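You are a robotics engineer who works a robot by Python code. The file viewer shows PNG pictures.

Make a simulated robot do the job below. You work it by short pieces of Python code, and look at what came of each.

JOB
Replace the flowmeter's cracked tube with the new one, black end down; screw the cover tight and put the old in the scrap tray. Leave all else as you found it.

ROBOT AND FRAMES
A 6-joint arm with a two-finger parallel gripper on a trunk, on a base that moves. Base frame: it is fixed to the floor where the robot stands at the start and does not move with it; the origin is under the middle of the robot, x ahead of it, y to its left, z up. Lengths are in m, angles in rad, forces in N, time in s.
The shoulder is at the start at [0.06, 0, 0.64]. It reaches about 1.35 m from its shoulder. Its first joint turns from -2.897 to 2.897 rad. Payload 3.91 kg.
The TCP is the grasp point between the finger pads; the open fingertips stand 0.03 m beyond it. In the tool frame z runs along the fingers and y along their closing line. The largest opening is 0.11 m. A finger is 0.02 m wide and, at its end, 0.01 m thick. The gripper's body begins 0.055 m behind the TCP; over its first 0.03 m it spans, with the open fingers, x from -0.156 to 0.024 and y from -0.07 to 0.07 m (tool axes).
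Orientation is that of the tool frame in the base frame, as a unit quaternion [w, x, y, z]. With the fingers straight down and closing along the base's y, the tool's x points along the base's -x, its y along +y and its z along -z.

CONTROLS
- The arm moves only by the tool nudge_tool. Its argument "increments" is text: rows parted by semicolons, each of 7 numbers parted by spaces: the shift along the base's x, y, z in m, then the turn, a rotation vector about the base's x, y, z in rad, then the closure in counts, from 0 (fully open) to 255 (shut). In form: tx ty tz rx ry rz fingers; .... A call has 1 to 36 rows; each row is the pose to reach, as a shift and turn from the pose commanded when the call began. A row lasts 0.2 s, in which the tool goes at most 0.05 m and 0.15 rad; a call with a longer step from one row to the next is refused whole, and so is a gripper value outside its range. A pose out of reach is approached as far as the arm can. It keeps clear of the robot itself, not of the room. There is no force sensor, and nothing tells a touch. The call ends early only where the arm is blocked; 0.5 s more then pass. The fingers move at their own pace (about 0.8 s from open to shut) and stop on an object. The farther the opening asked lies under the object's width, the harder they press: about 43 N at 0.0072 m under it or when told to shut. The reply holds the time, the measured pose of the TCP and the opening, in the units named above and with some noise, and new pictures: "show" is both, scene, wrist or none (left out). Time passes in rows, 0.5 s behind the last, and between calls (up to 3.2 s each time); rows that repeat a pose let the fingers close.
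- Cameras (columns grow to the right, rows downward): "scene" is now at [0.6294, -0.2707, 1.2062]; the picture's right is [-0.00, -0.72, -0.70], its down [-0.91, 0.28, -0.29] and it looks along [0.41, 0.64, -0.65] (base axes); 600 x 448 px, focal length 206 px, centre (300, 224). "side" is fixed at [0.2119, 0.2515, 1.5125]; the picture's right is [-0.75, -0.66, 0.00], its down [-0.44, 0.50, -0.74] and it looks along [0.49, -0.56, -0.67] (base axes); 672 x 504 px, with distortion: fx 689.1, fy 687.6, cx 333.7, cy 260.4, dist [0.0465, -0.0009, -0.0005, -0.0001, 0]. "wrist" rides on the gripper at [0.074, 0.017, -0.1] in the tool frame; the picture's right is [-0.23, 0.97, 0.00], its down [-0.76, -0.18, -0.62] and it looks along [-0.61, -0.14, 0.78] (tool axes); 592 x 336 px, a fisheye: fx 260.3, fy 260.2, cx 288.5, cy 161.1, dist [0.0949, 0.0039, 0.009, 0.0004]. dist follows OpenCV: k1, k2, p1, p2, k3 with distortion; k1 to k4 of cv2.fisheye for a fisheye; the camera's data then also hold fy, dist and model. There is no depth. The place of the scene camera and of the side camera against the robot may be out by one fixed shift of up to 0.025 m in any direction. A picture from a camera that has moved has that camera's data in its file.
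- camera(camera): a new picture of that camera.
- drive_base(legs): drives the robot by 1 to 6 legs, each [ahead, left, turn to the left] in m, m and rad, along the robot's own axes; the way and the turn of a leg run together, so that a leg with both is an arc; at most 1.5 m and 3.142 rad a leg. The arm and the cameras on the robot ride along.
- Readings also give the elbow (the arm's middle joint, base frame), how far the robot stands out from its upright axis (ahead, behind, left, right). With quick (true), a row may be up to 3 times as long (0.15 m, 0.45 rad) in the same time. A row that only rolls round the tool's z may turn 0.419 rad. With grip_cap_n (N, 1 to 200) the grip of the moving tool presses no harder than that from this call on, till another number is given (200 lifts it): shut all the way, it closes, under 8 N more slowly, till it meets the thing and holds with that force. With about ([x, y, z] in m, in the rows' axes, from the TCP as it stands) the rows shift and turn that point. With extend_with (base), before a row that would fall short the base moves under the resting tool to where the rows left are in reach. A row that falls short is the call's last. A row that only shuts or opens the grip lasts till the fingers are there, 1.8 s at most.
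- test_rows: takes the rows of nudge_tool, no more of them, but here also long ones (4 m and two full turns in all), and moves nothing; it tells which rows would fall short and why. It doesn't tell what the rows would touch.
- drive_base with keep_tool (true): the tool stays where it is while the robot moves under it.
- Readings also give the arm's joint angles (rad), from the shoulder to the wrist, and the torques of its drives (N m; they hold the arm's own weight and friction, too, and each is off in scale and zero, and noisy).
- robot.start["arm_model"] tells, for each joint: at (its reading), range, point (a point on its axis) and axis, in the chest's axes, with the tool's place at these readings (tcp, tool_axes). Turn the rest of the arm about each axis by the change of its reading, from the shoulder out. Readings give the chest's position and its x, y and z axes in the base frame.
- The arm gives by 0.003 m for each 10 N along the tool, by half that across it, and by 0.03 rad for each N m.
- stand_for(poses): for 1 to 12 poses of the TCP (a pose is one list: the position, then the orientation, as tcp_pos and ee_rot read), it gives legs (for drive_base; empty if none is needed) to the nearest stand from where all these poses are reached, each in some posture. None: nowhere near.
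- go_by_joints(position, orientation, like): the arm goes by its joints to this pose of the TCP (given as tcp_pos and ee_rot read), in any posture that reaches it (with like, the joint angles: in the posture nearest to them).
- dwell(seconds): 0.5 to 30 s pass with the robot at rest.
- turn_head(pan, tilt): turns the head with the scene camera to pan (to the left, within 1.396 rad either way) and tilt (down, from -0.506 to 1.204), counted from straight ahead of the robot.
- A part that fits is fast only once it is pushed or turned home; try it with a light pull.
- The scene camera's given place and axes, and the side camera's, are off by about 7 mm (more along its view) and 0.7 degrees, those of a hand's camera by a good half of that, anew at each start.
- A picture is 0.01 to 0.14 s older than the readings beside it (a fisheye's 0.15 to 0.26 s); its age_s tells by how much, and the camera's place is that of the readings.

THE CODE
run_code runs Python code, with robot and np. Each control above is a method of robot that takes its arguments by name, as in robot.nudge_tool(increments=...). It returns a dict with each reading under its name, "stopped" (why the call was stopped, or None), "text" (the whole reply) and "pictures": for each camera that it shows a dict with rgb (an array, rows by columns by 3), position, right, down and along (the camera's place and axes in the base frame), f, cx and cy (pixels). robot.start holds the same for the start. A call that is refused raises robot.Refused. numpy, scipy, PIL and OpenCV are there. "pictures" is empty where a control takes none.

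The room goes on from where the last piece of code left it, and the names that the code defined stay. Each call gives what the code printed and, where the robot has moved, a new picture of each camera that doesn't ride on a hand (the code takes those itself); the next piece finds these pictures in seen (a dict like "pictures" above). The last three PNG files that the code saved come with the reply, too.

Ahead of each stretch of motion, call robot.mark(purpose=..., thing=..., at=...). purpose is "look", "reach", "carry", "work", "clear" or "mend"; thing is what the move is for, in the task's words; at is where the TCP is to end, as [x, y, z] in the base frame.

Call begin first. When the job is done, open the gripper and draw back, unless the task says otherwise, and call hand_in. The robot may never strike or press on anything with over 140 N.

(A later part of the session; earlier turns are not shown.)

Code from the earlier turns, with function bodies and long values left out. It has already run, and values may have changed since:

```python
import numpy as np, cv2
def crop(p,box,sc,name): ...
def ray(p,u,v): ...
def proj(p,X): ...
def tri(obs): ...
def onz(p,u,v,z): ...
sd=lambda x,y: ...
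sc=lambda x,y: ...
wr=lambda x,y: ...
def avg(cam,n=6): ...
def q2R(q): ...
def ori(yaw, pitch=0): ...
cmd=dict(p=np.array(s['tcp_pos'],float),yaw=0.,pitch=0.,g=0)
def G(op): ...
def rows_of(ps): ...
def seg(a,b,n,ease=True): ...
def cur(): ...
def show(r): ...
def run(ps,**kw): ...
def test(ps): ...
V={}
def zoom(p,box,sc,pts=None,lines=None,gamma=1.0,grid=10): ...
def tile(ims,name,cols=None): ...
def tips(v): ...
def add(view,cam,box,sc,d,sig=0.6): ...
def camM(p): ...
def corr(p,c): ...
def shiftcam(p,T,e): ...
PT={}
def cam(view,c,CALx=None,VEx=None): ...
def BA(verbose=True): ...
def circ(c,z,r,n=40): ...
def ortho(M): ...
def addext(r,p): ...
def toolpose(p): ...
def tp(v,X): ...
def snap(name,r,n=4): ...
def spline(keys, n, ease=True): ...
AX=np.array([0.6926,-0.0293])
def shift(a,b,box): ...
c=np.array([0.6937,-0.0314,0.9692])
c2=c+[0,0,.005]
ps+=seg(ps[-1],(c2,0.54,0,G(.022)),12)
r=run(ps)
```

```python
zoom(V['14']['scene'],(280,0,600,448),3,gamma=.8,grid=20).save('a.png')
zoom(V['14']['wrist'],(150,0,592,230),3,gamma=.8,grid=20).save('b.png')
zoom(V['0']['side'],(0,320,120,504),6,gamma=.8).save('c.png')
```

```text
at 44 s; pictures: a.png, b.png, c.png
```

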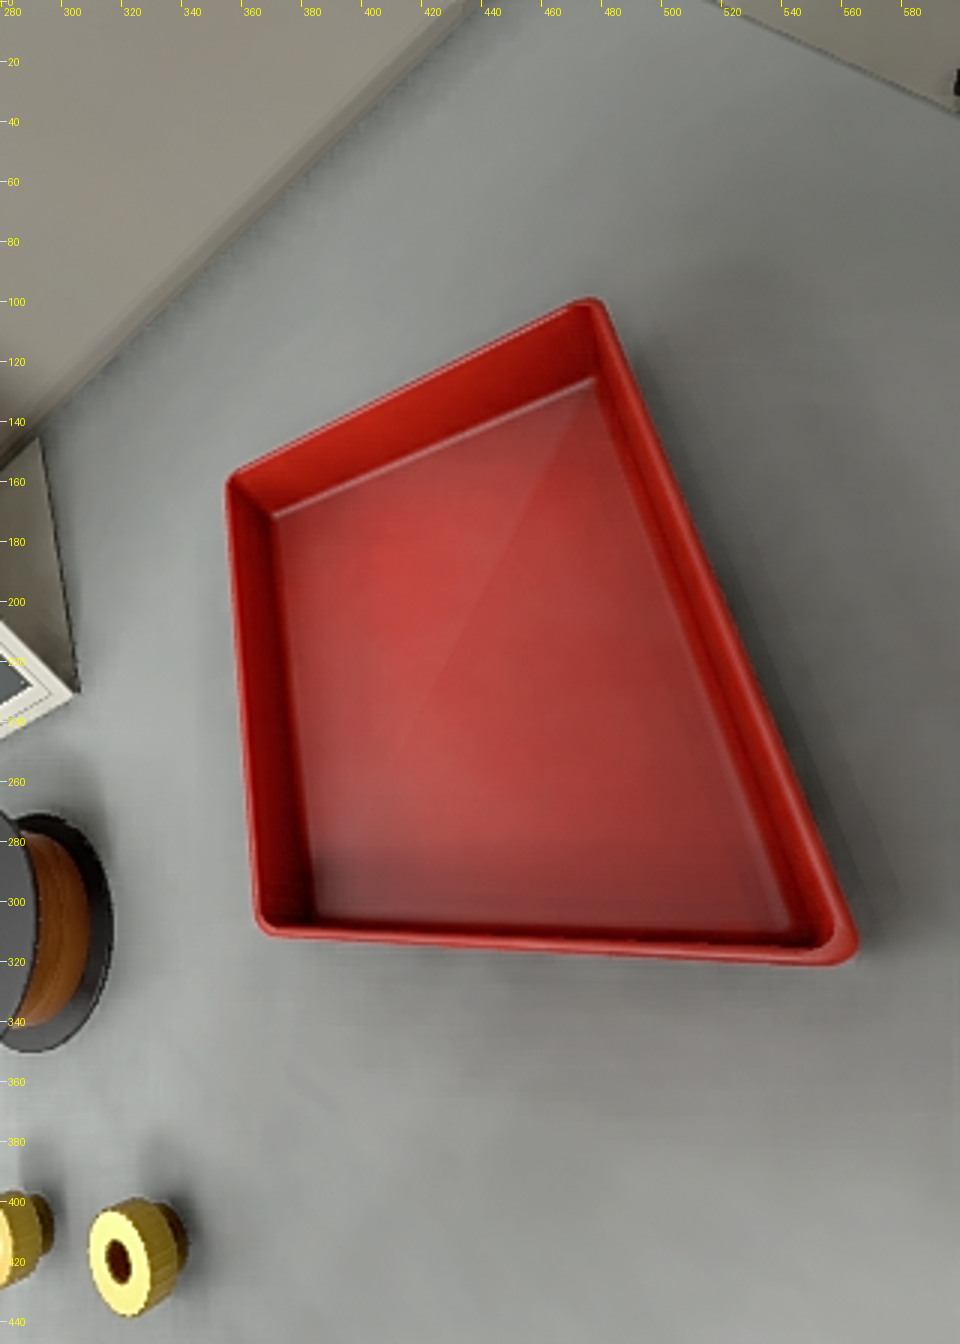

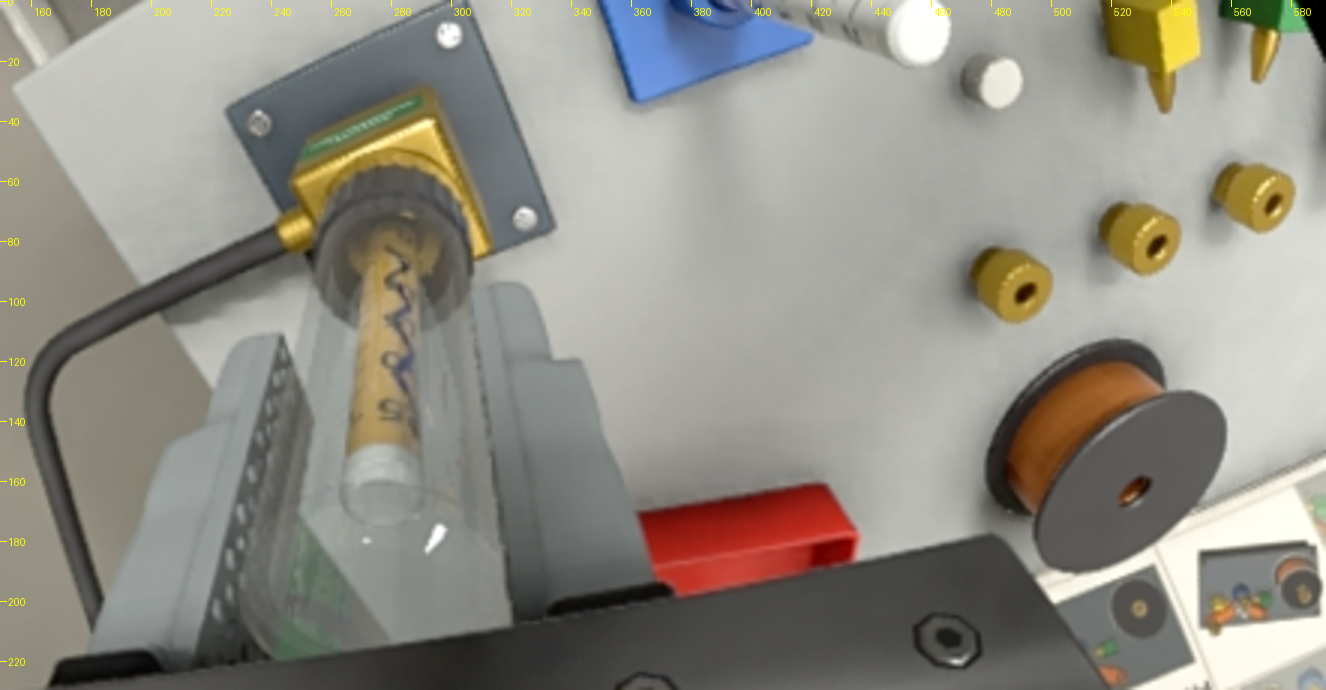

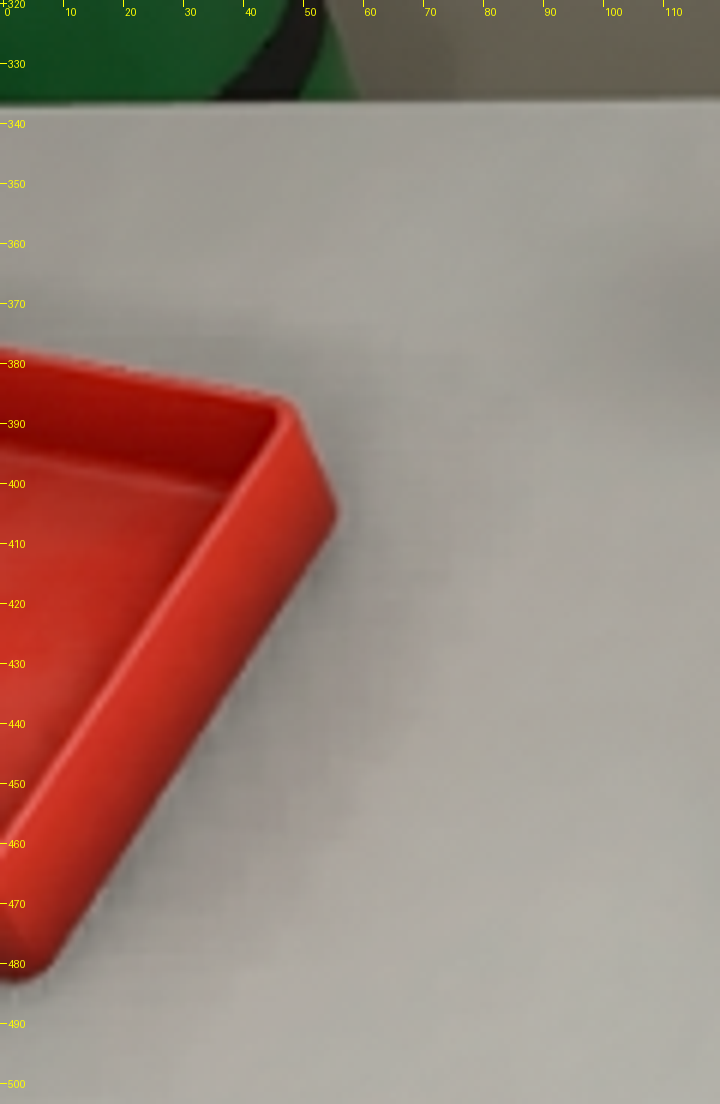

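```python
add('14','scene',(280,0),3,dict(tBR=(595,300),tBL=(227,478),tFL=(260,932),tFR=(850,956),nut1=(119,1262),fBR=(596,378),fBL=(273,517),post=(80,692)),1.0)
add('14','wrist',(150,0),3,dict(sA=(449,35),sB=(259,123),sC=(525,218),pB=(225,109),pC=(557,230),tc=(13,89),bD=(636,105),bC=(817,39),newtop=(920,34),nut1=(1025,293),tFL=(857,534)))
add('0','scene',(250,195),8,dict(tBR=(228,66),tFR=(346,362),fBL=(133,263),fBR=(256,124),post=(15,513)),1.0)
add('0','side',(0,320),6,dict(tFR=(289,403)),1.0)
add('6','wrist',(200,0),4,dict(sD=(332,39),sC=(135,237),sB=(523,246),pC=(89,236),pB=(572,242),bD=(91,413)))
add('8','wrist',(200,0),4,dict(sD=(913-680,62),sC=(845-680,320),sB=(1188-680,151),pB=(1235-680,125),pD=(886-680,10),pC=(805-680,338)))
add('7','wrist',(200,0),4,dict(sA=(1083-680,50),sB=(822-680,171),sC=(1185-680,302),pB=(776-680,153),pC=(1229-680,316)))
BA()
p=cam('14','scene')
for u,vv in((290,146),(350,84),(440,3)): 
    X=onz(p,u,vv,0.819);print('back edge',X,'u',(X[:2]-PT['tc'][:2])@[.75,.66])
print('poster top',tri([(p,106,33),(cam('0','scene'),166.5,214)]))
print('axis',np.mean([PT[k][:2] for k in('pA','pB','pC','pD')],0),np.mean([PT[k][:2] for k in('sA','sB','sC','sD')],0),'stand',np.mean([PT[k] for k in('bA','bB','bC','bD')],0))
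ps_=cam('0','side')
print('blue bottom edge',[tri([(ps_,150+350/7-.5,280+1514/7-.5)]*1+[(dict(position=(PT['bA']+PT['bC'])/2+[0,0,1],right=[1,0,0],down=[0,-1,0],along=[0,0,-1],f=1,cx=0,cy=0),0,0)])])
print(np.mean([toolpose(v['wrist'])[0]-v['cmd'][0] for n,v in V.items() if n in('0','1','2','3','6','10','13','14')],0))
```

```text
rms 0.5453365041691532 F [-0.0004  0.0009 -0.0002]
wrist [ 0.0051 -0.      0.0086 -0.0057  0.005   0.0018] [0.0003 0.0007 0.0011 0.0022 0.0018 0.0016]
side [-0.0065 -0.0026  0.0052  0.0015 -0.0034  0.0037] [0.0027 0.0032 0.0015 0.004  0.0033 0.0015]
scene [ 0.0124 -0.0095 -0.     -0.0126 -0.0168 -0.0114] [0.0015 0.0015 0.0016 0.0036 0.0034 0.0038]
bA [0.5656 0.038  0.825 ] [0.0006 0.0006 0.0015]
bB [ 0.6057 -0.0062  0.8244] [0.0005 0.0005 0.0015]
bC [0.6098 0.0779 0.8256] [0.0006 0.0006 0.0015]
bD [0.6502 0.0333 0.8245] [0.0005 0.0005 0.0015]
fBL [0.897  0.257  0.8277] [0.0048 0.0079 0.0095]
fBR [0.9336 0.1646 0.8421] [0.0043 0.0024 0.0058]
newtop [0.6074 0.0357 0.9407] [0.0005 0.0006 0.0013]
nut1 [0.6487 0.1956 0.8409] [0.0009 0.0012 0.0017]
oldtop [ 0.6924 -0.0298  0.9836] [0.0004 0.0004 0.0012]
pA [ 0.6371 -0.0267  0.8236] [0.0006 0.0006 0.0016]
pB [ 0.6895 -0.0856  0.8232] [0.0004 0.0004 0.0015]
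pC [0.6961 0.0259 0.8243] [0.0004 0.0005 0.0015]
pD [ 0.7488 -0.0326  0.823 ] [0.0006 0.0006 0.0018]
post [0.8032 0.3222 0.8296] [0.0018 0.0101 0.0088]
sA [ 0.6487 -0.027   0.8266] [0.0004 0.0004 0.0016]
sB [ 0.6899 -0.0738  0.8266] [0.0004 0.0004 0.0015]
sC [0.6953 0.0144 0.8261] [0.0004 0.0004 0.0015]
sD [ 0.7364 -0.0321  0.8272] [0.0005 0.0005 0.0025]
tBL [0.9005 0.2658 0.852 ] [0.0033 0.0048 0.0043]
tBR [0.9498 0.1683 0.8525] [0.0045 0.0025 0.0054]
tFL [0.7612 0.1871 0.8541] [0.0009 0.0013 0.0019]
tFR [0.8121 0.0944 0.8545] [0.0011 0.001  0.0023]
tc [ 0.6993 -0.1568  0.8173] [0.0005 0.0007 0.0017]
washer [0.5454 0.0949 0.8314] [0.001  0.003  0.0032]
[('0', 'scene', 'fBR', array([-0.4, -1.7]))]
back edge [0.948  0.4733 0.819 ] u 0.6024152084418317
back edge [1.0514 0.3676 0.819 ] u 0.610167120639415
back edge [1.1275 0.2613 0.819 ] u 0.5971269033983863
poster top (array([0.9129, 0.4266, 1.0877]), [0.0001, 0.0001])
axis [ 0.6929 -0.0297] [ 0.6926 -0.0296] stand [0.6078 0.0357 0.8249]
blue bottom edge [(array([0.5879, 0.0583, 0.8204]), [0.0005, 0.0005])]
[-0.0008  0.0012  0.0006]
at 44 s; pictures: none, as the robot has not moved
```

```python
OFF=np.array([-0.0009,0.0014,0.0006]);AX=np.array([0.6926,-0.0297])
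SP=np.array([0.705,0.095])
g=G(.022);c=cmd['p'].copy()
robot.mark(purpose='carry',thing='flowmeter cover (set aside)',at=[*SP,0.907])
ps=seg(cur(),([c[0],c[1],1.07],.54,0,g),5,ease=True)
ps+=[([c[0],c[1],1.088],.54,0,g),([c[0]+.001,c[1]+.008,1.095],.54,0,g),([.697,0.005,1.093],.54,0,g),([.700,0.04,1.075],.54,0,g),([.703,0.07,1.045],.54,0,g),([.705,0.088,1.005],.54,0,g),([*SP,0.965],.54,0,g),([*SP,0.935],.54,0,g),([*SP,0.918],.54,0,g),([*SP,0.912],.54,0,g)]
r=run(ps)
v=snap('15',r)
p=cam('15','wrist');T,R=toolpose(v['wrist'])
zoom(p,(0,0,592,240),2,gamma=.8,grid=20).save('a.png')
p=cam('15','side')
zoom(p,(60,280,240,504),5,None,[proj(p,circ(T,z,r_)) for z,r_ in((T[2]-.088,.0185),(T[2]-.088+.017,.0185))],gamma=.7).save('b.png')
```

```text
t 47.5 tcp [0.7047, 0.097, 0.9117] cmd [0.705 0.095 0.912] open 0.0321 stopped None
 rot err [ 0.      0.     -0.0015] J [-0.148, 0.105, 0.0, 1.74, 0.002, 1.292, -0.389] tq [0.58, -28.43, -0.36, -27.16, -0.09, -0.35, 0.17]
15 tool [0.704  0.0961 0.9122] minus cmd [-0.001   0.0011  0.0002] rot [ 0.0011  0.0001 -0.0028]
at 48 s; pictures: scene, side, a.png, b.png
```

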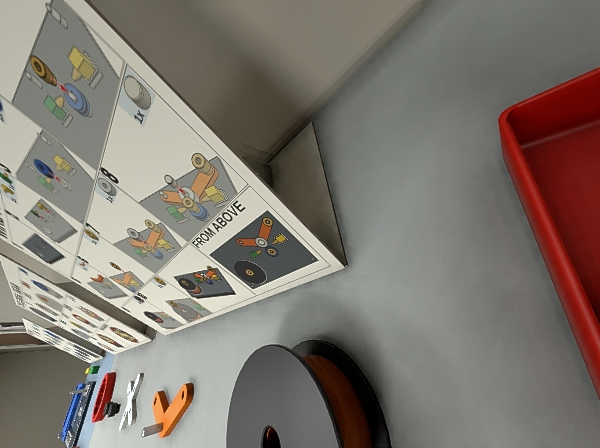

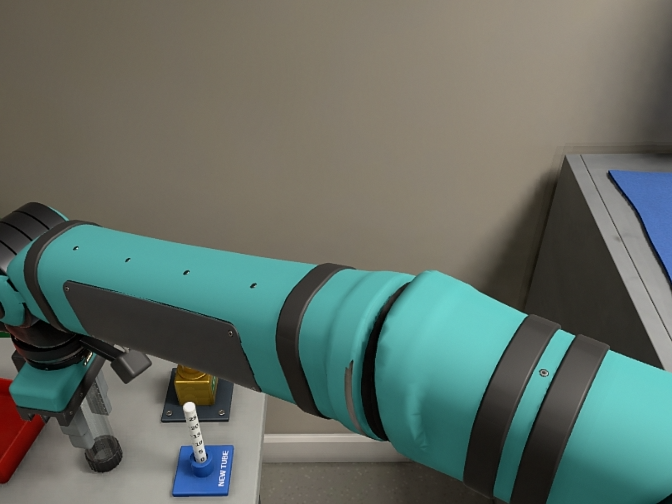

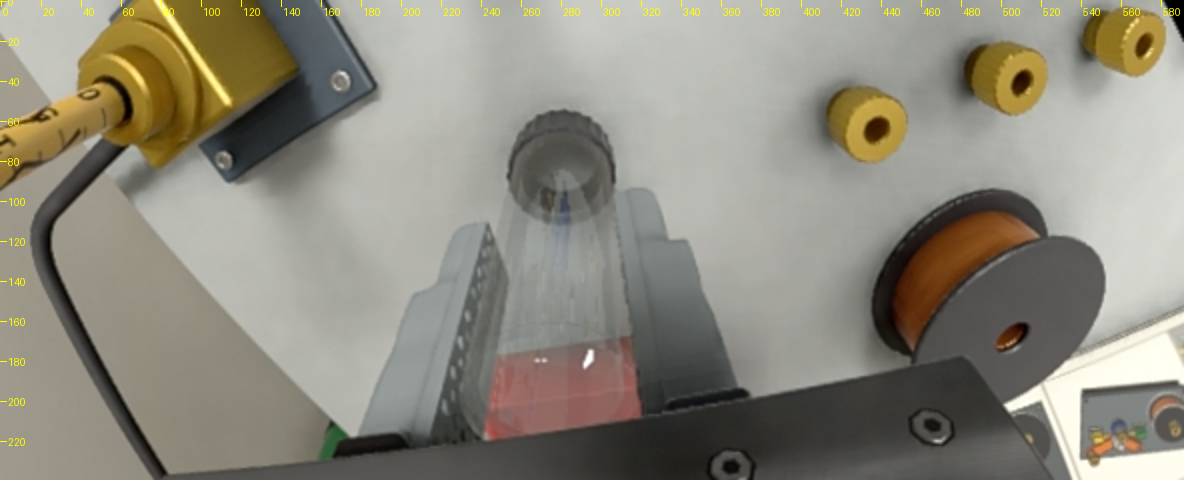

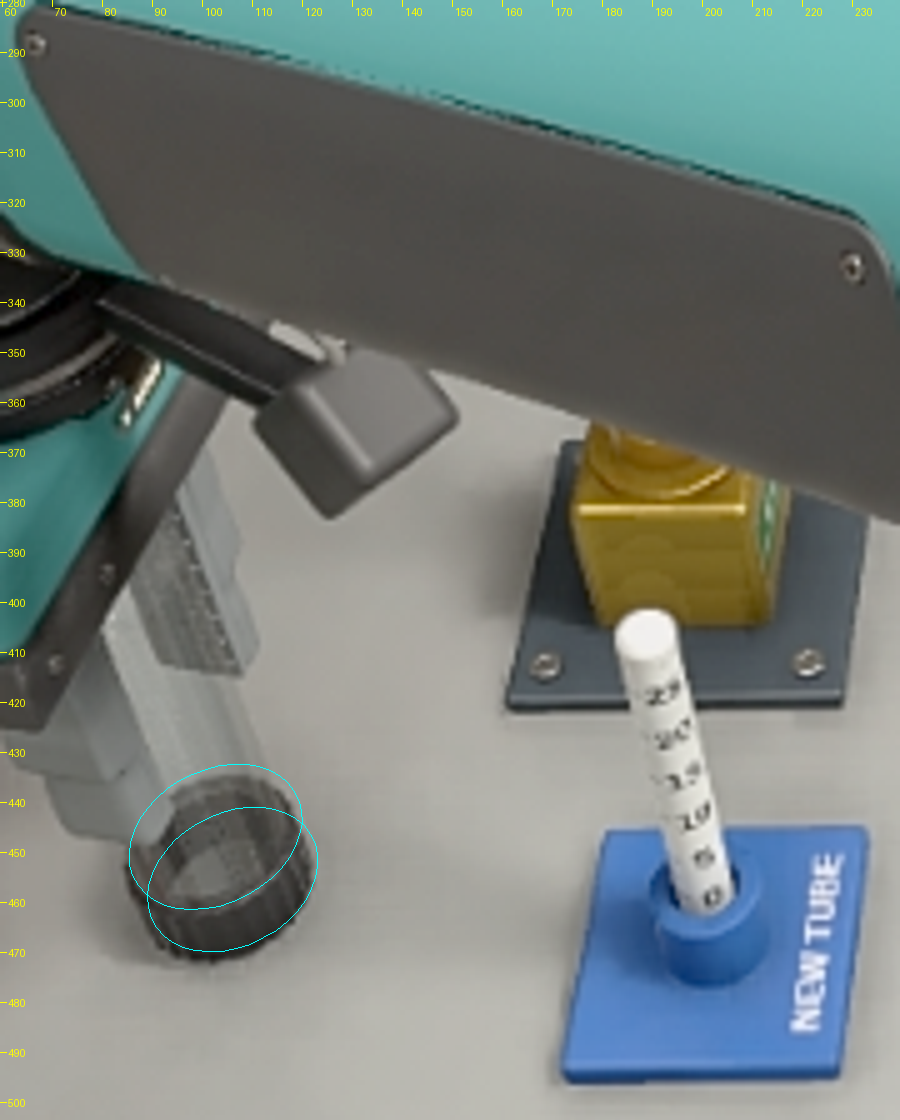

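```python
r=run(seg(cur(),([*SP,0.9075],.54,0,g),2))
v=snap('16',r)
print(shift(V['15']['side'],V['16']['side'],(80,440,128,475)))
YT=0.505;PIT=-1.4
dirz=ori(YT,PIT).apply([0,0,1])
PK=np.array([*AX,0.960])-0.018*dirz-OFF;print(PK)
ps=[([*SP,0.9075],.54,0,G(.05))]
ps+=spline([ps[-1],([*SP,0.995],.54,0,G(.05)),([.700,.075,1.035],.53,-.3,G(.048)),([.683,-.015,1.045],.51,-1.05,G(.042)),([PK[0],PK[1],1.01],YT,-1.34,G(.04)),(PK,YT,PIT,G(.036))],21)
A=np.array([[*q[0],q[1],q[2]] for q in ps]);print(A);print(np.abs(np.diff(A,axis=0)).max(0))
test(ps)
```

```text
t 48.3 tcp [0.7035, 0.0971, 0.9085] cmd [0.705  0.095  0.9075] open 0.0321 stopped None
 rot err [ 0.0005 -0.0019 -0.0015] J [-0.148, 0.106, 0.0, 1.745, 0.002, 1.286, -0.389] tq [1.23, -26.51, -0.6, -25.57, -0.03, -0.36, 0.03]
16 tool [0.7036 0.0961 0.9084] minus cmd [-0.0014  0.0011  0.0009] rot [ 0.0011 -0.0021 -0.0021]
(array([0.6501, 0.9107]), 0.993)
[ 0.678  -0.0397  0.9625]
[[ 0.705   0.095   0.9075  0.54    0.    ]
 [ 0.705   0.095   0.9314  0.54    0.    ]
 [ 0.705   0.095   0.9554  0.54    0.    ]
 [ 0.705   0.095   0.9776  0.54    0.    ]
 [ 0.705   0.095   0.9957  0.54   -0.0001]
 [ 0.7043  0.0923  1.0111  0.5385 -0.0445]
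 [ 0.7026  0.0858  1.0247  0.5349 -0.1475]
 [ 0.7006  0.0776  1.0337  0.531  -0.2661]
 [ 0.6988  0.0693  1.0367  0.5281 -0.3633]
 [ 0.6967  0.059   1.0389  0.5252 -0.4593]
 [ 0.6944  0.0471  1.0408  0.5224 -0.5563]
 [ 0.6921  0.0343  1.0423  0.5197 -0.6537]
 [ 0.6897  0.0211  1.0435  0.517  -0.7508]
 [ 0.6874  0.0084  1.0443  0.5146 -0.8468]
 [ 0.6852 -0.0032  1.0448  0.5124 -0.9411]
 [ 0.6833 -0.0133  1.045   0.5103 -1.033 ]
 [ 0.6814 -0.0227  1.0421  0.5084 -1.1279]
 [ 0.6795 -0.032   1.0325  0.5065 -1.2247]
 [ 0.6783 -0.0383  1.0195  0.5053 -1.3035]
 [ 0.678  -0.0397  1.0054  0.505  -1.3517]
 [ 0.678  -0.0397  0.9851  0.505  -1.3825]
 [ 0.678  -0.0397  0.9625  0.505  -1.4   ]]
[0.0024 0.0131 0.024  0.0039 0.1186]
every row is in reach
at 48 s; pictures: scene, side
```

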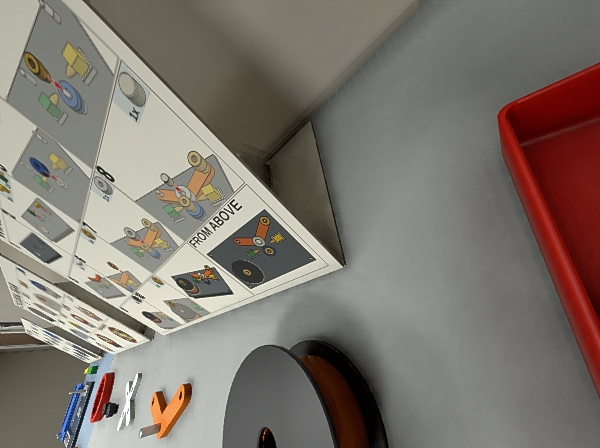

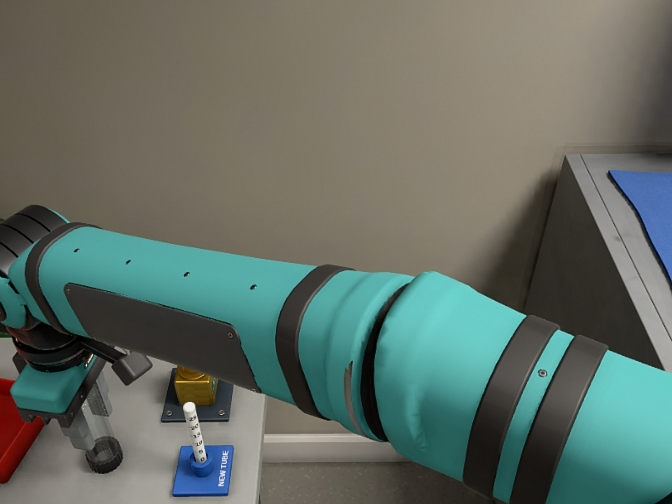

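```python
robot.mark(purpose='clear',thing='flowmeter cover',at=[*SP,0.995])
allp=ps
COVER_PLACED=cur()
robot.mark(purpose='reach',thing='cracked tube',at=list(PK+OFF))
r=run(allp)
v=snap('17',r)
p=cam('17','wrist')
zoom(p,(0,0,592,336),2,None,[proj(p,circ(AX,z,r_)) for z,r_ in((0.9836,.006),(0.96,.006),(0.93,.006))],gamma=.8,grid=20).save('a.png')
zoom(V['17']['side'],(60,240,300,504),4,gamma=.8).save('b.png')
```

```text
t 53.8 tcp [0.6759, -0.0387, 0.9645] cmd [ 0.678  -0.0397  0.9625] open 0.0358 stopped None
 rot err [ 0.0019 -0.0006  0.0014] J [0.302, -0.143, 0.0, 2.236, 1.838, 0.831, -2.131] tq [1.2, -13.66, -0.5, -26.1, 0.6, 0.87, 0.22]
17 tool [ 0.677  -0.0395  0.9629] minus cmd [-0.001   0.0002  0.0004] rot [ 0.0007 -0.001  -0.0018]
at 54 s; pictures: scene, side, a.png, b.png
```

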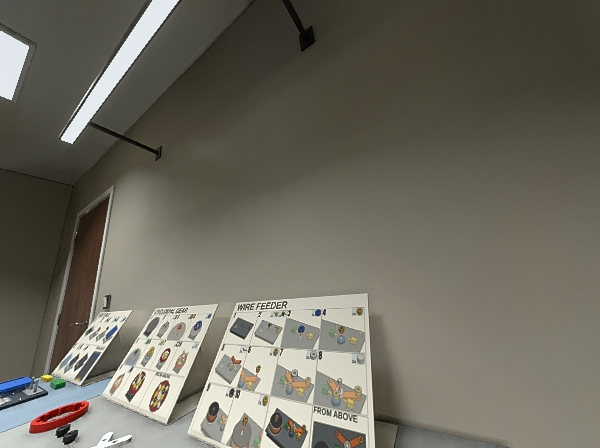

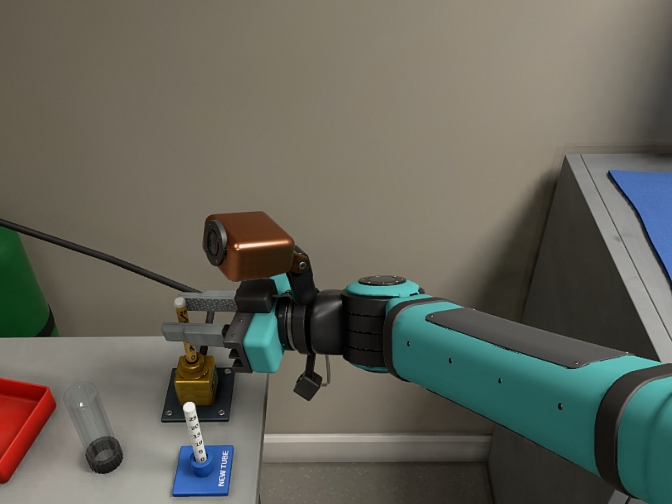

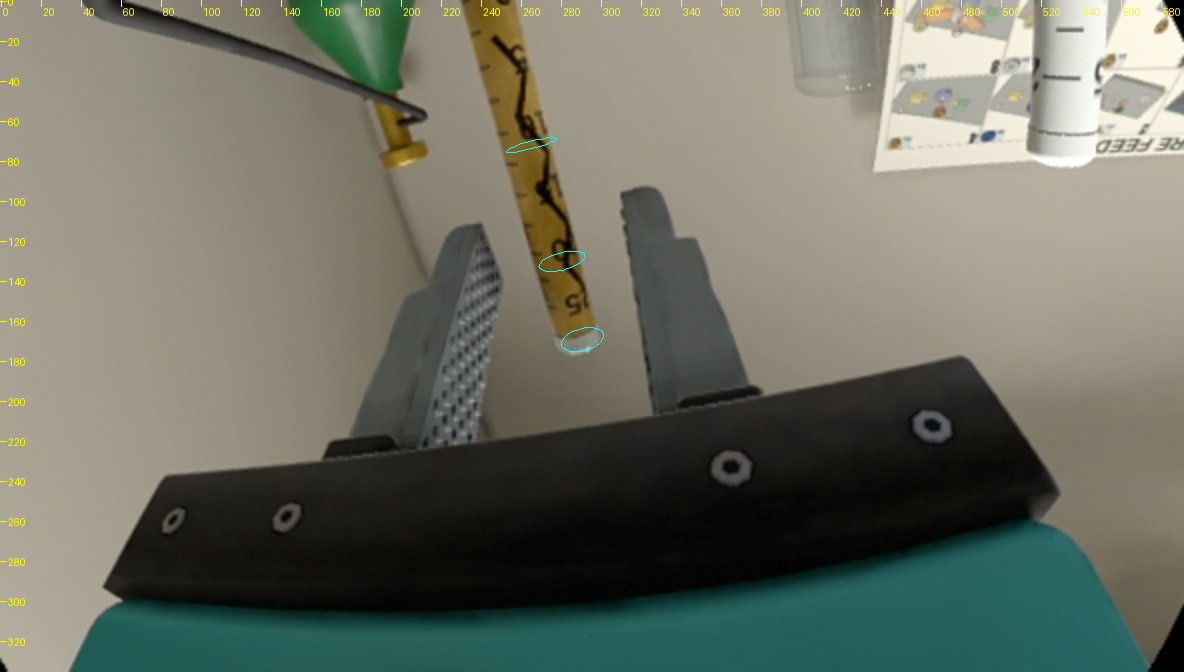

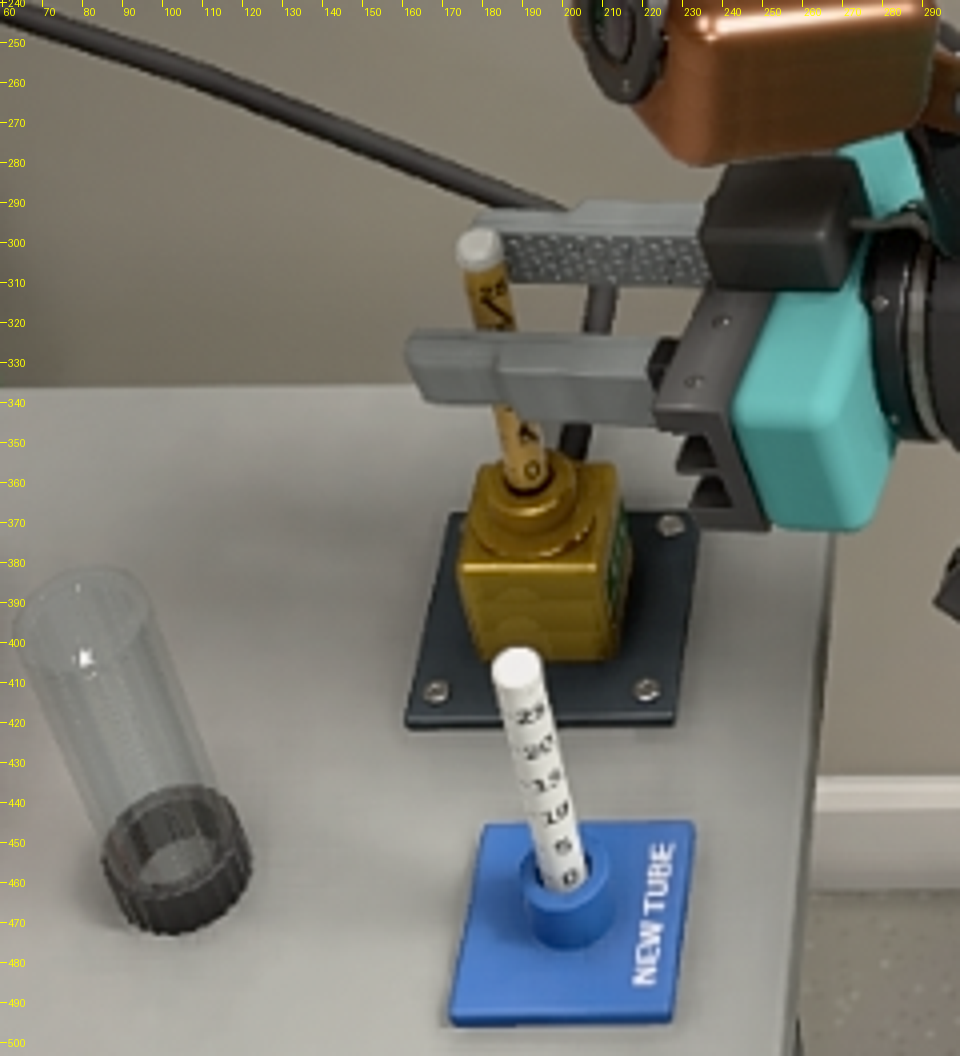

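```python
r=run([(PK,YT,PIT,255)],grip_cap_n=20)
v=snap('18',r)
robot.mark(purpose='work',thing='cracked tube (pull out)',at=list(PK+OFF+[0,0,.055]))
ps=[(PK+[0,0,dz],YT,PIT,255) for dz in(.003,.009,.018,.03,.044,.055)]
r=run(ps)
v=snap('19',r)
zoom(V['19']['wrist'],(0,0,592,336),2,gamma=.8,grid=20).save('a.png')
tile([zoom(V[n]['side'],(150,245,240,410),7,gamma=.8) for n in('18','19')],'b.png')
```

```text
t 55.5 tcp [0.676, -0.0386, 0.9647] cmd [ 0.678  -0.0397  0.9625] open 0.0111 stopped None
 rot err [0.004  0.0028 0.0011] J [0.302, -0.143, 0.0, 2.234, 1.834, 0.829, -2.124] tq [0.88, -13.55, -0.48, -26.11, 0.59, 0.74, 0.24]
18 tool [ 0.6757 -0.0382  0.9633] minus cmd [-0.0023  0.0015  0.0009] rot [ 0.0034  0.003  -0.0002]
t 57.4 tcp [0.6769, -0.0399, 1.0173] cmd [ 0.678  -0.0397  1.0175] open 0.011 stopped None
 rot err [ 0.0012 -0.0037  0.0002] J [0.302, -0.18, 0.0, 2.164, 1.738, 0.806, -1.984] tq [1.0, -13.06, -0.76, -27.6, 0.78, 0.65, 0.19]
19 tool [ 0.6763 -0.0377  1.017 ] minus cmd [-0.0017  0.002  -0.0005] rot [ 0.0003 -0.0004  0.0007]
at 57 s; pictures: scene, side, a.png, b.png
```

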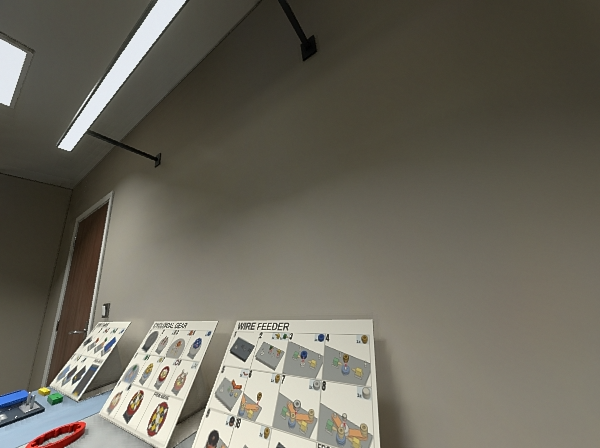

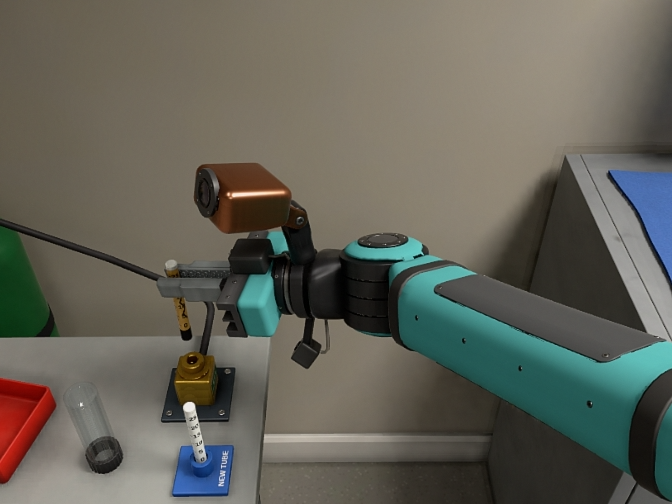

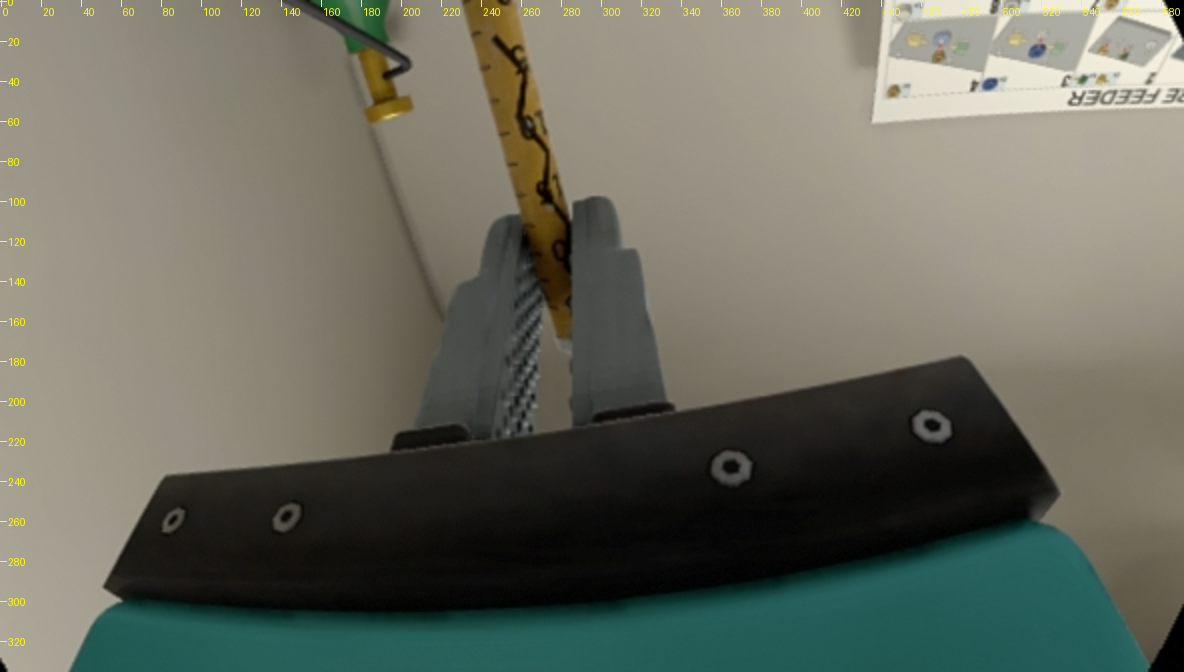

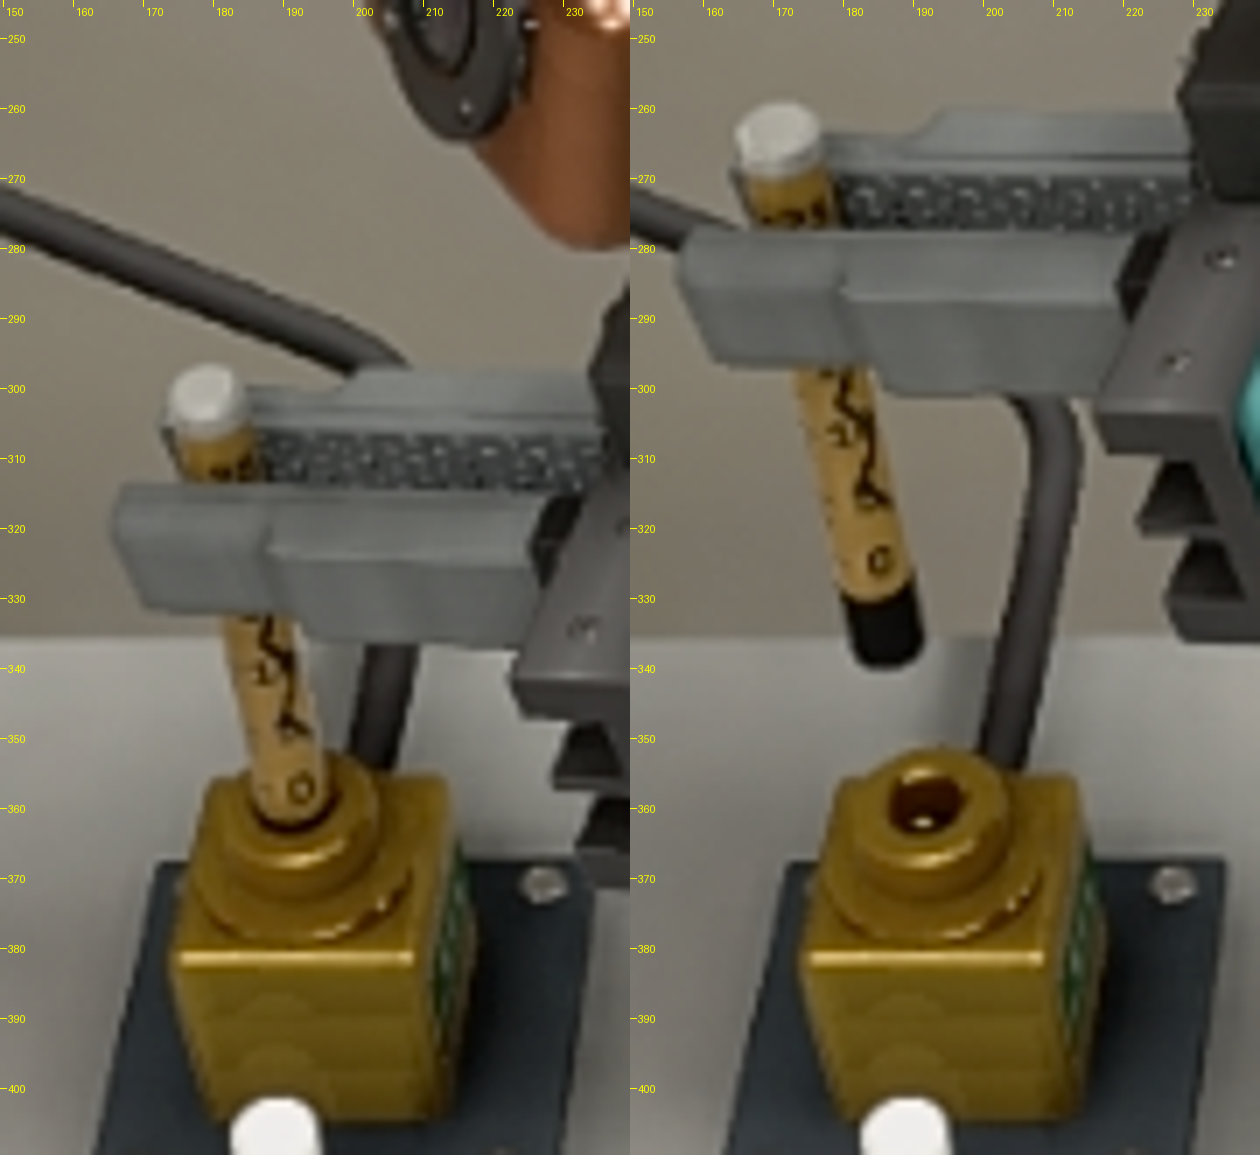

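```python
def onaxis(p,u,v,xy):
    zs=np.linspace(.8,1.15,3501);P=proj(p,np.c_[np.full_like(zs,xy[0]),np.full_like(zs,xy[1]),zs]);d=np.linalg.norm(P-[u,v],axis=1);return round(zs[d.argmin()],4),round(d.min(),2)
p=cam('0','side')
print('top',onaxis(p,150+(779-630)/7-.5,245+128/7-.5,AX),'bottom',onaxis(p,150+(887-630)/7-.5,245+643/7-.5,AX),'socket',onaxis(p,150+(927-630)/7-.5,245+797/7-.5,AX))
def boxpts(x,y,z,n=4): return np.array([[a,b,c_] for a in np.linspace(*x,n) for b in np.linspace(*y,n*2) for c_ in np.linspace(*z,n)])
HAND=dict(rail=boxpts((-.024,.024),(-.07,.07),(-.13,-.055)),wcam=boxpts((.06,.11),(-.005,.04),(-.135,-.085)),head=boxpts((-.19,-.08),(-.03,.095),(-.15,-.045)),wrist=boxpts((-.05,.05),(-.06,.06),(-.26,-.13)))
OB=dict(cover=([.704,.096],.019,.947),new=([.6076,.0357],.007,.942),meter=(AX,.03,.888),spool=([.70,.31],.05,.87))
def clear(ps,held=None,skip=()):
    out={}
    for q in ps:
        R=ori(q[1],q[2]);op=.11*(1-min(q[3],230)/255)/2
        parts=dict(HAND,fing=np.vstack([boxpts((-.011,.011),(s_*op,s_*(op+.014)),(-.055,.03),3) for s_ in(1,-1)]))
        if held is not None: parts['held']=held
        for k,P in parts.items():
            W=R.apply(P)+q[0]+OFF
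            for o,(c_,r_,zt) in OB.items():
                if (k,o) in skip: continue
                dr=np.linalg.norm(W[:,:2]-c_,axis=1)-r_;dz=W[:,2]-zt
                d=np.where((dr>0)&(dz>0),np.hypot(dr,dz),np.maximum(dr,dz)).min();out[k,o]=min(out.get((k,o),9),d)
            out[k,'wall']=min(out.get((k,'wall'),9),0.6-((W[:,:2]-PT['tc'][:2])@[.75,.66]).max())
            out[k,'table']=min(out.get((k,'table'),9),W[:,2].min()-.819)
    print({k:round(float(d),3) for k,d in out.items() if d<.05})
dt=ori(YT,PIT).inv().apply([0,0,-1]);held=np.array([[0,0,.018]+t*dt for t in np.linspace(-.024,.09,12)])
ax3=np.array([np.cos(YT),np.sin(YT),0])
PL=np.array([.856,.179,0])+.029*ax3;PL[2]=0.8225+.006+.0105+.018;print(PL,dt)
PLc=PL-OFF
ps=spline([cur(),([.735,.005,1.035],YT,-1.05,255),([.83,.13,1.0],YT,-.42,255),([PLc[0]-.004,PLc[1]-.005,.925],YT,-.03,255),(PLc+[0,0,.008],YT,.06,255)],16)
A=np.array([[*q[0],q[1],q[2]] for q in ps]);print(A);print(np.abs(np.diff(A,axis=0)).max(0))
for q in ps: print((ori(q[1],q[2]).apply(held[-1])+q[0]).round(3),end=' ')
clear(ps,held);test(ps)
```

```text
top (np.float64(1.0386), np.float64(0.08)) bottom (np.float64(0.9265), np.float64(0.8)) socket (np.float64(0.8879), np.float64(0.09))
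[0.8814 0.193  0.857 ] [ 0.9854 -0.      0.17  ]
[[ 0.6903 -0.0317  1.0235  0.505  -1.3261]
 [ 0.7041 -0.0217  1.0291  0.505  -1.2426]
 [ 0.719  -0.0096  1.0333  0.505  -1.1508]
 [ 0.7347  0.0047  1.035   0.505  -1.0521]
 [ 0.7511  0.0224  1.0338  0.505  -0.9479]
 [ 0.7681  0.044   1.0301  0.505  -0.8395]
 [ 0.7853  0.0679  1.0242  0.505  -0.7284]
 [ 0.8022  0.0922  1.0164  0.505  -0.6159]
 [ 0.8185  0.1151  1.0073  0.505  -0.5034]
 [ 0.8339  0.1347  0.9972  0.505  -0.3916]
 [ 0.8503  0.1542  0.9813  0.505  -0.2717]
 [ 0.8653  0.1716  0.9603  0.505  -0.1571]
 [ 0.8756  0.1834  0.9373  0.505  -0.0657]
 [ 0.8795  0.1882  0.9144  0.505  -0.0065]
 [ 0.8816  0.1908  0.8892  0.505   0.0343]
 [ 0.8823  0.1916  0.8644  0.505   0.06  ]]
[0.0172 0.0244 0.0252 0.     0.12  ]
[ 0.7   -0.026  0.929] [ 0.707 -0.02   0.934] [ 0.714 -0.012  0.939] [ 0.721 -0.003  0.941] [0.729 0.01  0.942] [0.738 0.027 0.942] [0.747 0.047 0.94 ] [0.756 0.067 0.938] [0.765 0.085 0.935] [0.773 0.101 0.933] [0.783 0.117 0.925] [0.793 0.132 0.914] [0.8   0.142 0.898] [0.802 0.145 0.881] [0.803 0.147 0.859] [0.803 0.148 0.836] {('head', 'wall'): 0.018, ('fing', 'table'): 0.015, ('held', 'cover'): 0.039, ('held', 'meter'): 0.042, ('held', 'table'): 0.018}
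every row is in reach
at 57 s; pictures: scene, side
```

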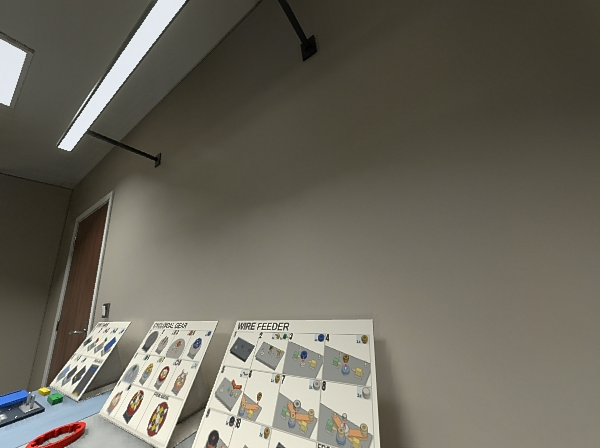

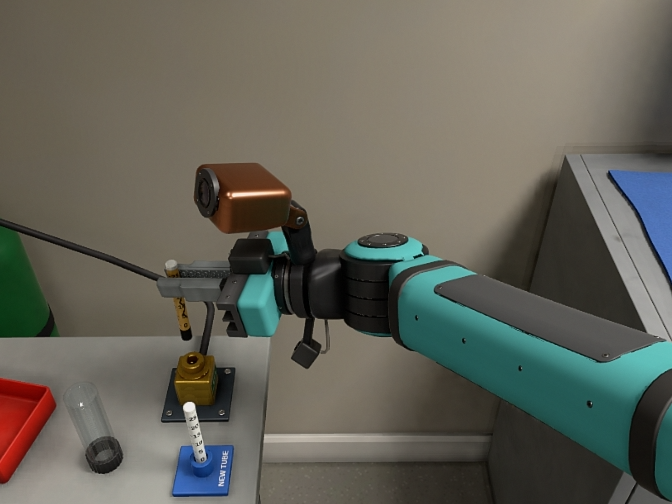

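```python
PL=PL+.002*ax3;PLc=PL-OFF
robot.mark(purpose='carry',thing='cracked tube (to the scrap tray)',at=list(PL))
ps=spline([cur(),([.737,.003,1.035],YT,-1.05,255),([.832,.13,1.0],YT,-.42,255),([PLc[0]-.003,PLc[1]-.004,.925],YT,-.03,255),(PLc+[0,0,.008],YT,.06,255)],17)
r=run(ps)
v=snap('20',r)
p=cam('20','wrist')
tr=np.array([PT[k] for k in('tFL','tFR','tBR','tBL','tFL')]);
L=np.vstack([np.linspace(tr[i],tr[i+1],20) for i in range(4)]);Lf=L.copy();Lf[:,2]=.8225
zoom(p,(0,0,592,336),2,None,[proj(p,L),proj(p,Lf)],gamma=.8,grid=20).save('a.png')
```

```text
t 61.9 tcp [0.8845, 0.1941, 0.8657] cmd [0.884  0.1926 0.8644] open 0.011 stopped None
 rot err [ 0.002  -0.0037  0.0005] J [-0.236, 0.468, 0.0, 1.321, -0.016, 1.405, -0.267] tq [1.18, -46.7, -0.45, -27.67, 0.0, -0.07, 0.07]
20 tool [0.8839 0.1948 0.8666] minus cmd [-0.0001  0.0022  0.0022] rot [ 0.0016 -0.0022 -0.0005]
at 62 s; pictures: scene, side, a.png
```

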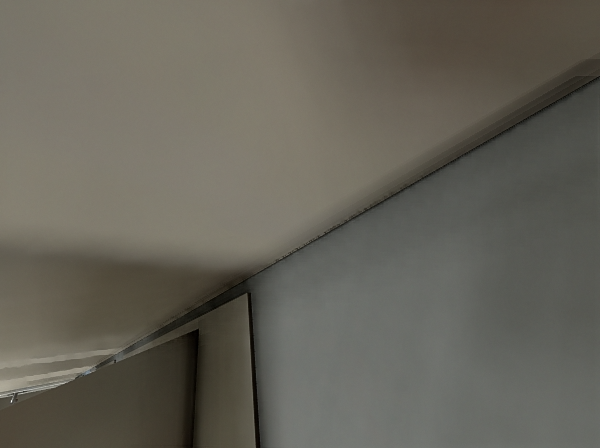

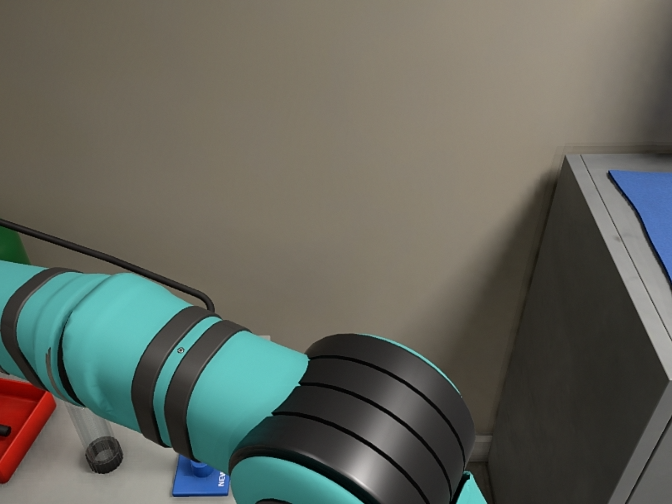

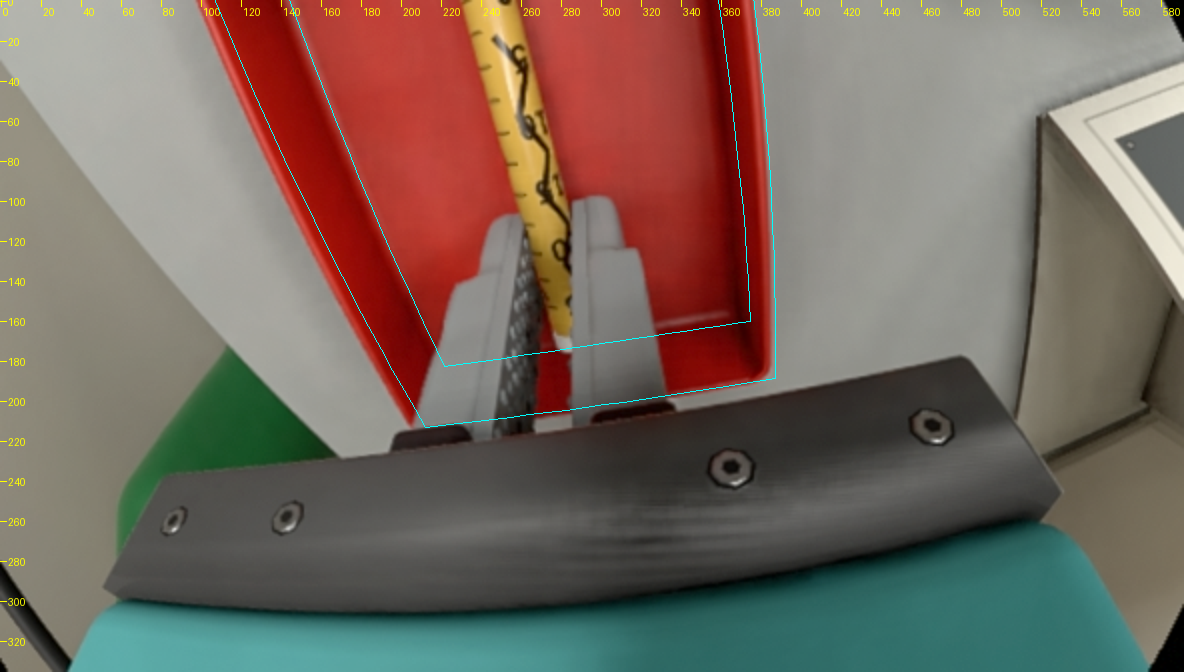

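```python
NT=np.array([0.6076,0.0357]);YN=0.9
low=PLc+[0,0,-.001]
r=run([(PLc+[0,0,.002],YT,.06,255),(low,YT,.06,255),(low,YT,.06,G(.032))])
robot.mark(purpose='reach',thing='new tube',at=[*NT,0.93])
NP=np.array([*NT,0.930])-OFF
go=G(.034)
ps=spline([cur(),([low[0]-.004,low[1]-.002,.91],YT,.04,go),([.82,.157,1.0],.6,0,go),([.70,.088,1.02],.76,0,go),([.622,.043,1.0],.87,0,go),([NP[0],NP[1],.97],YN,0,go),(NP,YN,0,go)],17)
A=np.array([[*q[0],q[1],q[2]] for q in ps]);print(A);print(np.linalg.norm(np.diff(A[:,:3],axis=0),axis=1).max())
clear(ps)
r=run(ps)
v=snap('21',r)
p=cam('21','wrist')
zoom(p,(150,0,450,240),4,None,[proj(p,circ(NT,z,r_)) for z,r_ in((0.9407,.006),(0.845,.006))],gamma=.8,grid=20).save('a.png')
```

```text
t 62.8 tcp [0.8833, 0.194, 0.8558] cmd [0.884  0.1926 0.8554] open 0.0318 stopped None
 rot err [-0.0005 -0.0023 -0.0014] J [-0.236, 0.469, 0.0, 1.337, -0.017, 1.389, -0.265] tq [0.66, -47.14, -0.41, -26.95, -0.06, -0.21, 0.13]
[[0.8833 0.1922 0.8773 0.505  0.0523]
 [0.8812 0.1912 0.9006 0.505  0.0437]
 [0.8768 0.1889 0.9246 0.5081 0.0338]
 [0.8651 0.1824 0.9517 0.5262 0.021 ]
 [0.8474 0.1724 0.9778 0.5561 0.0084]
 [0.8267 0.1608 0.9967 0.5899 0.0006]
 [0.8048 0.1484 1.0051 0.6216 0.    ]
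 [0.7784 0.1332 1.0116 0.657  0.    ]
 [0.7493 0.1164 1.0165 0.6948 0.    ]
 [0.7198 0.0994 1.0194 0.7333 0.    ]
 [0.6922 0.0835 1.0198 0.7706 0.    ]
 [0.6633 0.0671 1.0159 0.8087 0.    ]
 [0.6375 0.0523 1.0082 0.8445 0.    ]
 [0.6197 0.0416 0.9979 0.8745 0.    ]
 [0.6088 0.0345 0.9738 0.8993 0.    ]
 [0.6085 0.0343 0.951  0.9    0.    ]
 [0.6085 0.0343 0.9294 0.9    0.    ]]
0.034108943143969325
{('rail', 'new'): 0.043, ('head', 'cover'): 0.028, ('head', 'wall'): 0.018, ('fing', 'cover'): 0.043, ('fing', 'new'): 0.01, ('fing', 'meter'): 0.048, ('fing', 'table'): 0.028}
t 67.2 tcp [0.6072, 0.036, 0.9295] cmd [0.6085 0.0343 0.9294] open 0.0338 stopped None
 rot err [ 0.0009 -0.0018  0.0005] J [-0.063, -0.07, 0.0, 1.902, 0.0, 1.306, -0.836] tq [0.5, -18.17, -0.41, -27.21, 0.01, -0.27, 0.18]
21 tool [0.608  0.0344 0.931 ] minus cmd [-0.0005  0.0001  0.0016] rot [-0.0011 -0.002  -0.001 ]
at 67 s; pictures: scene, side, a.png
```

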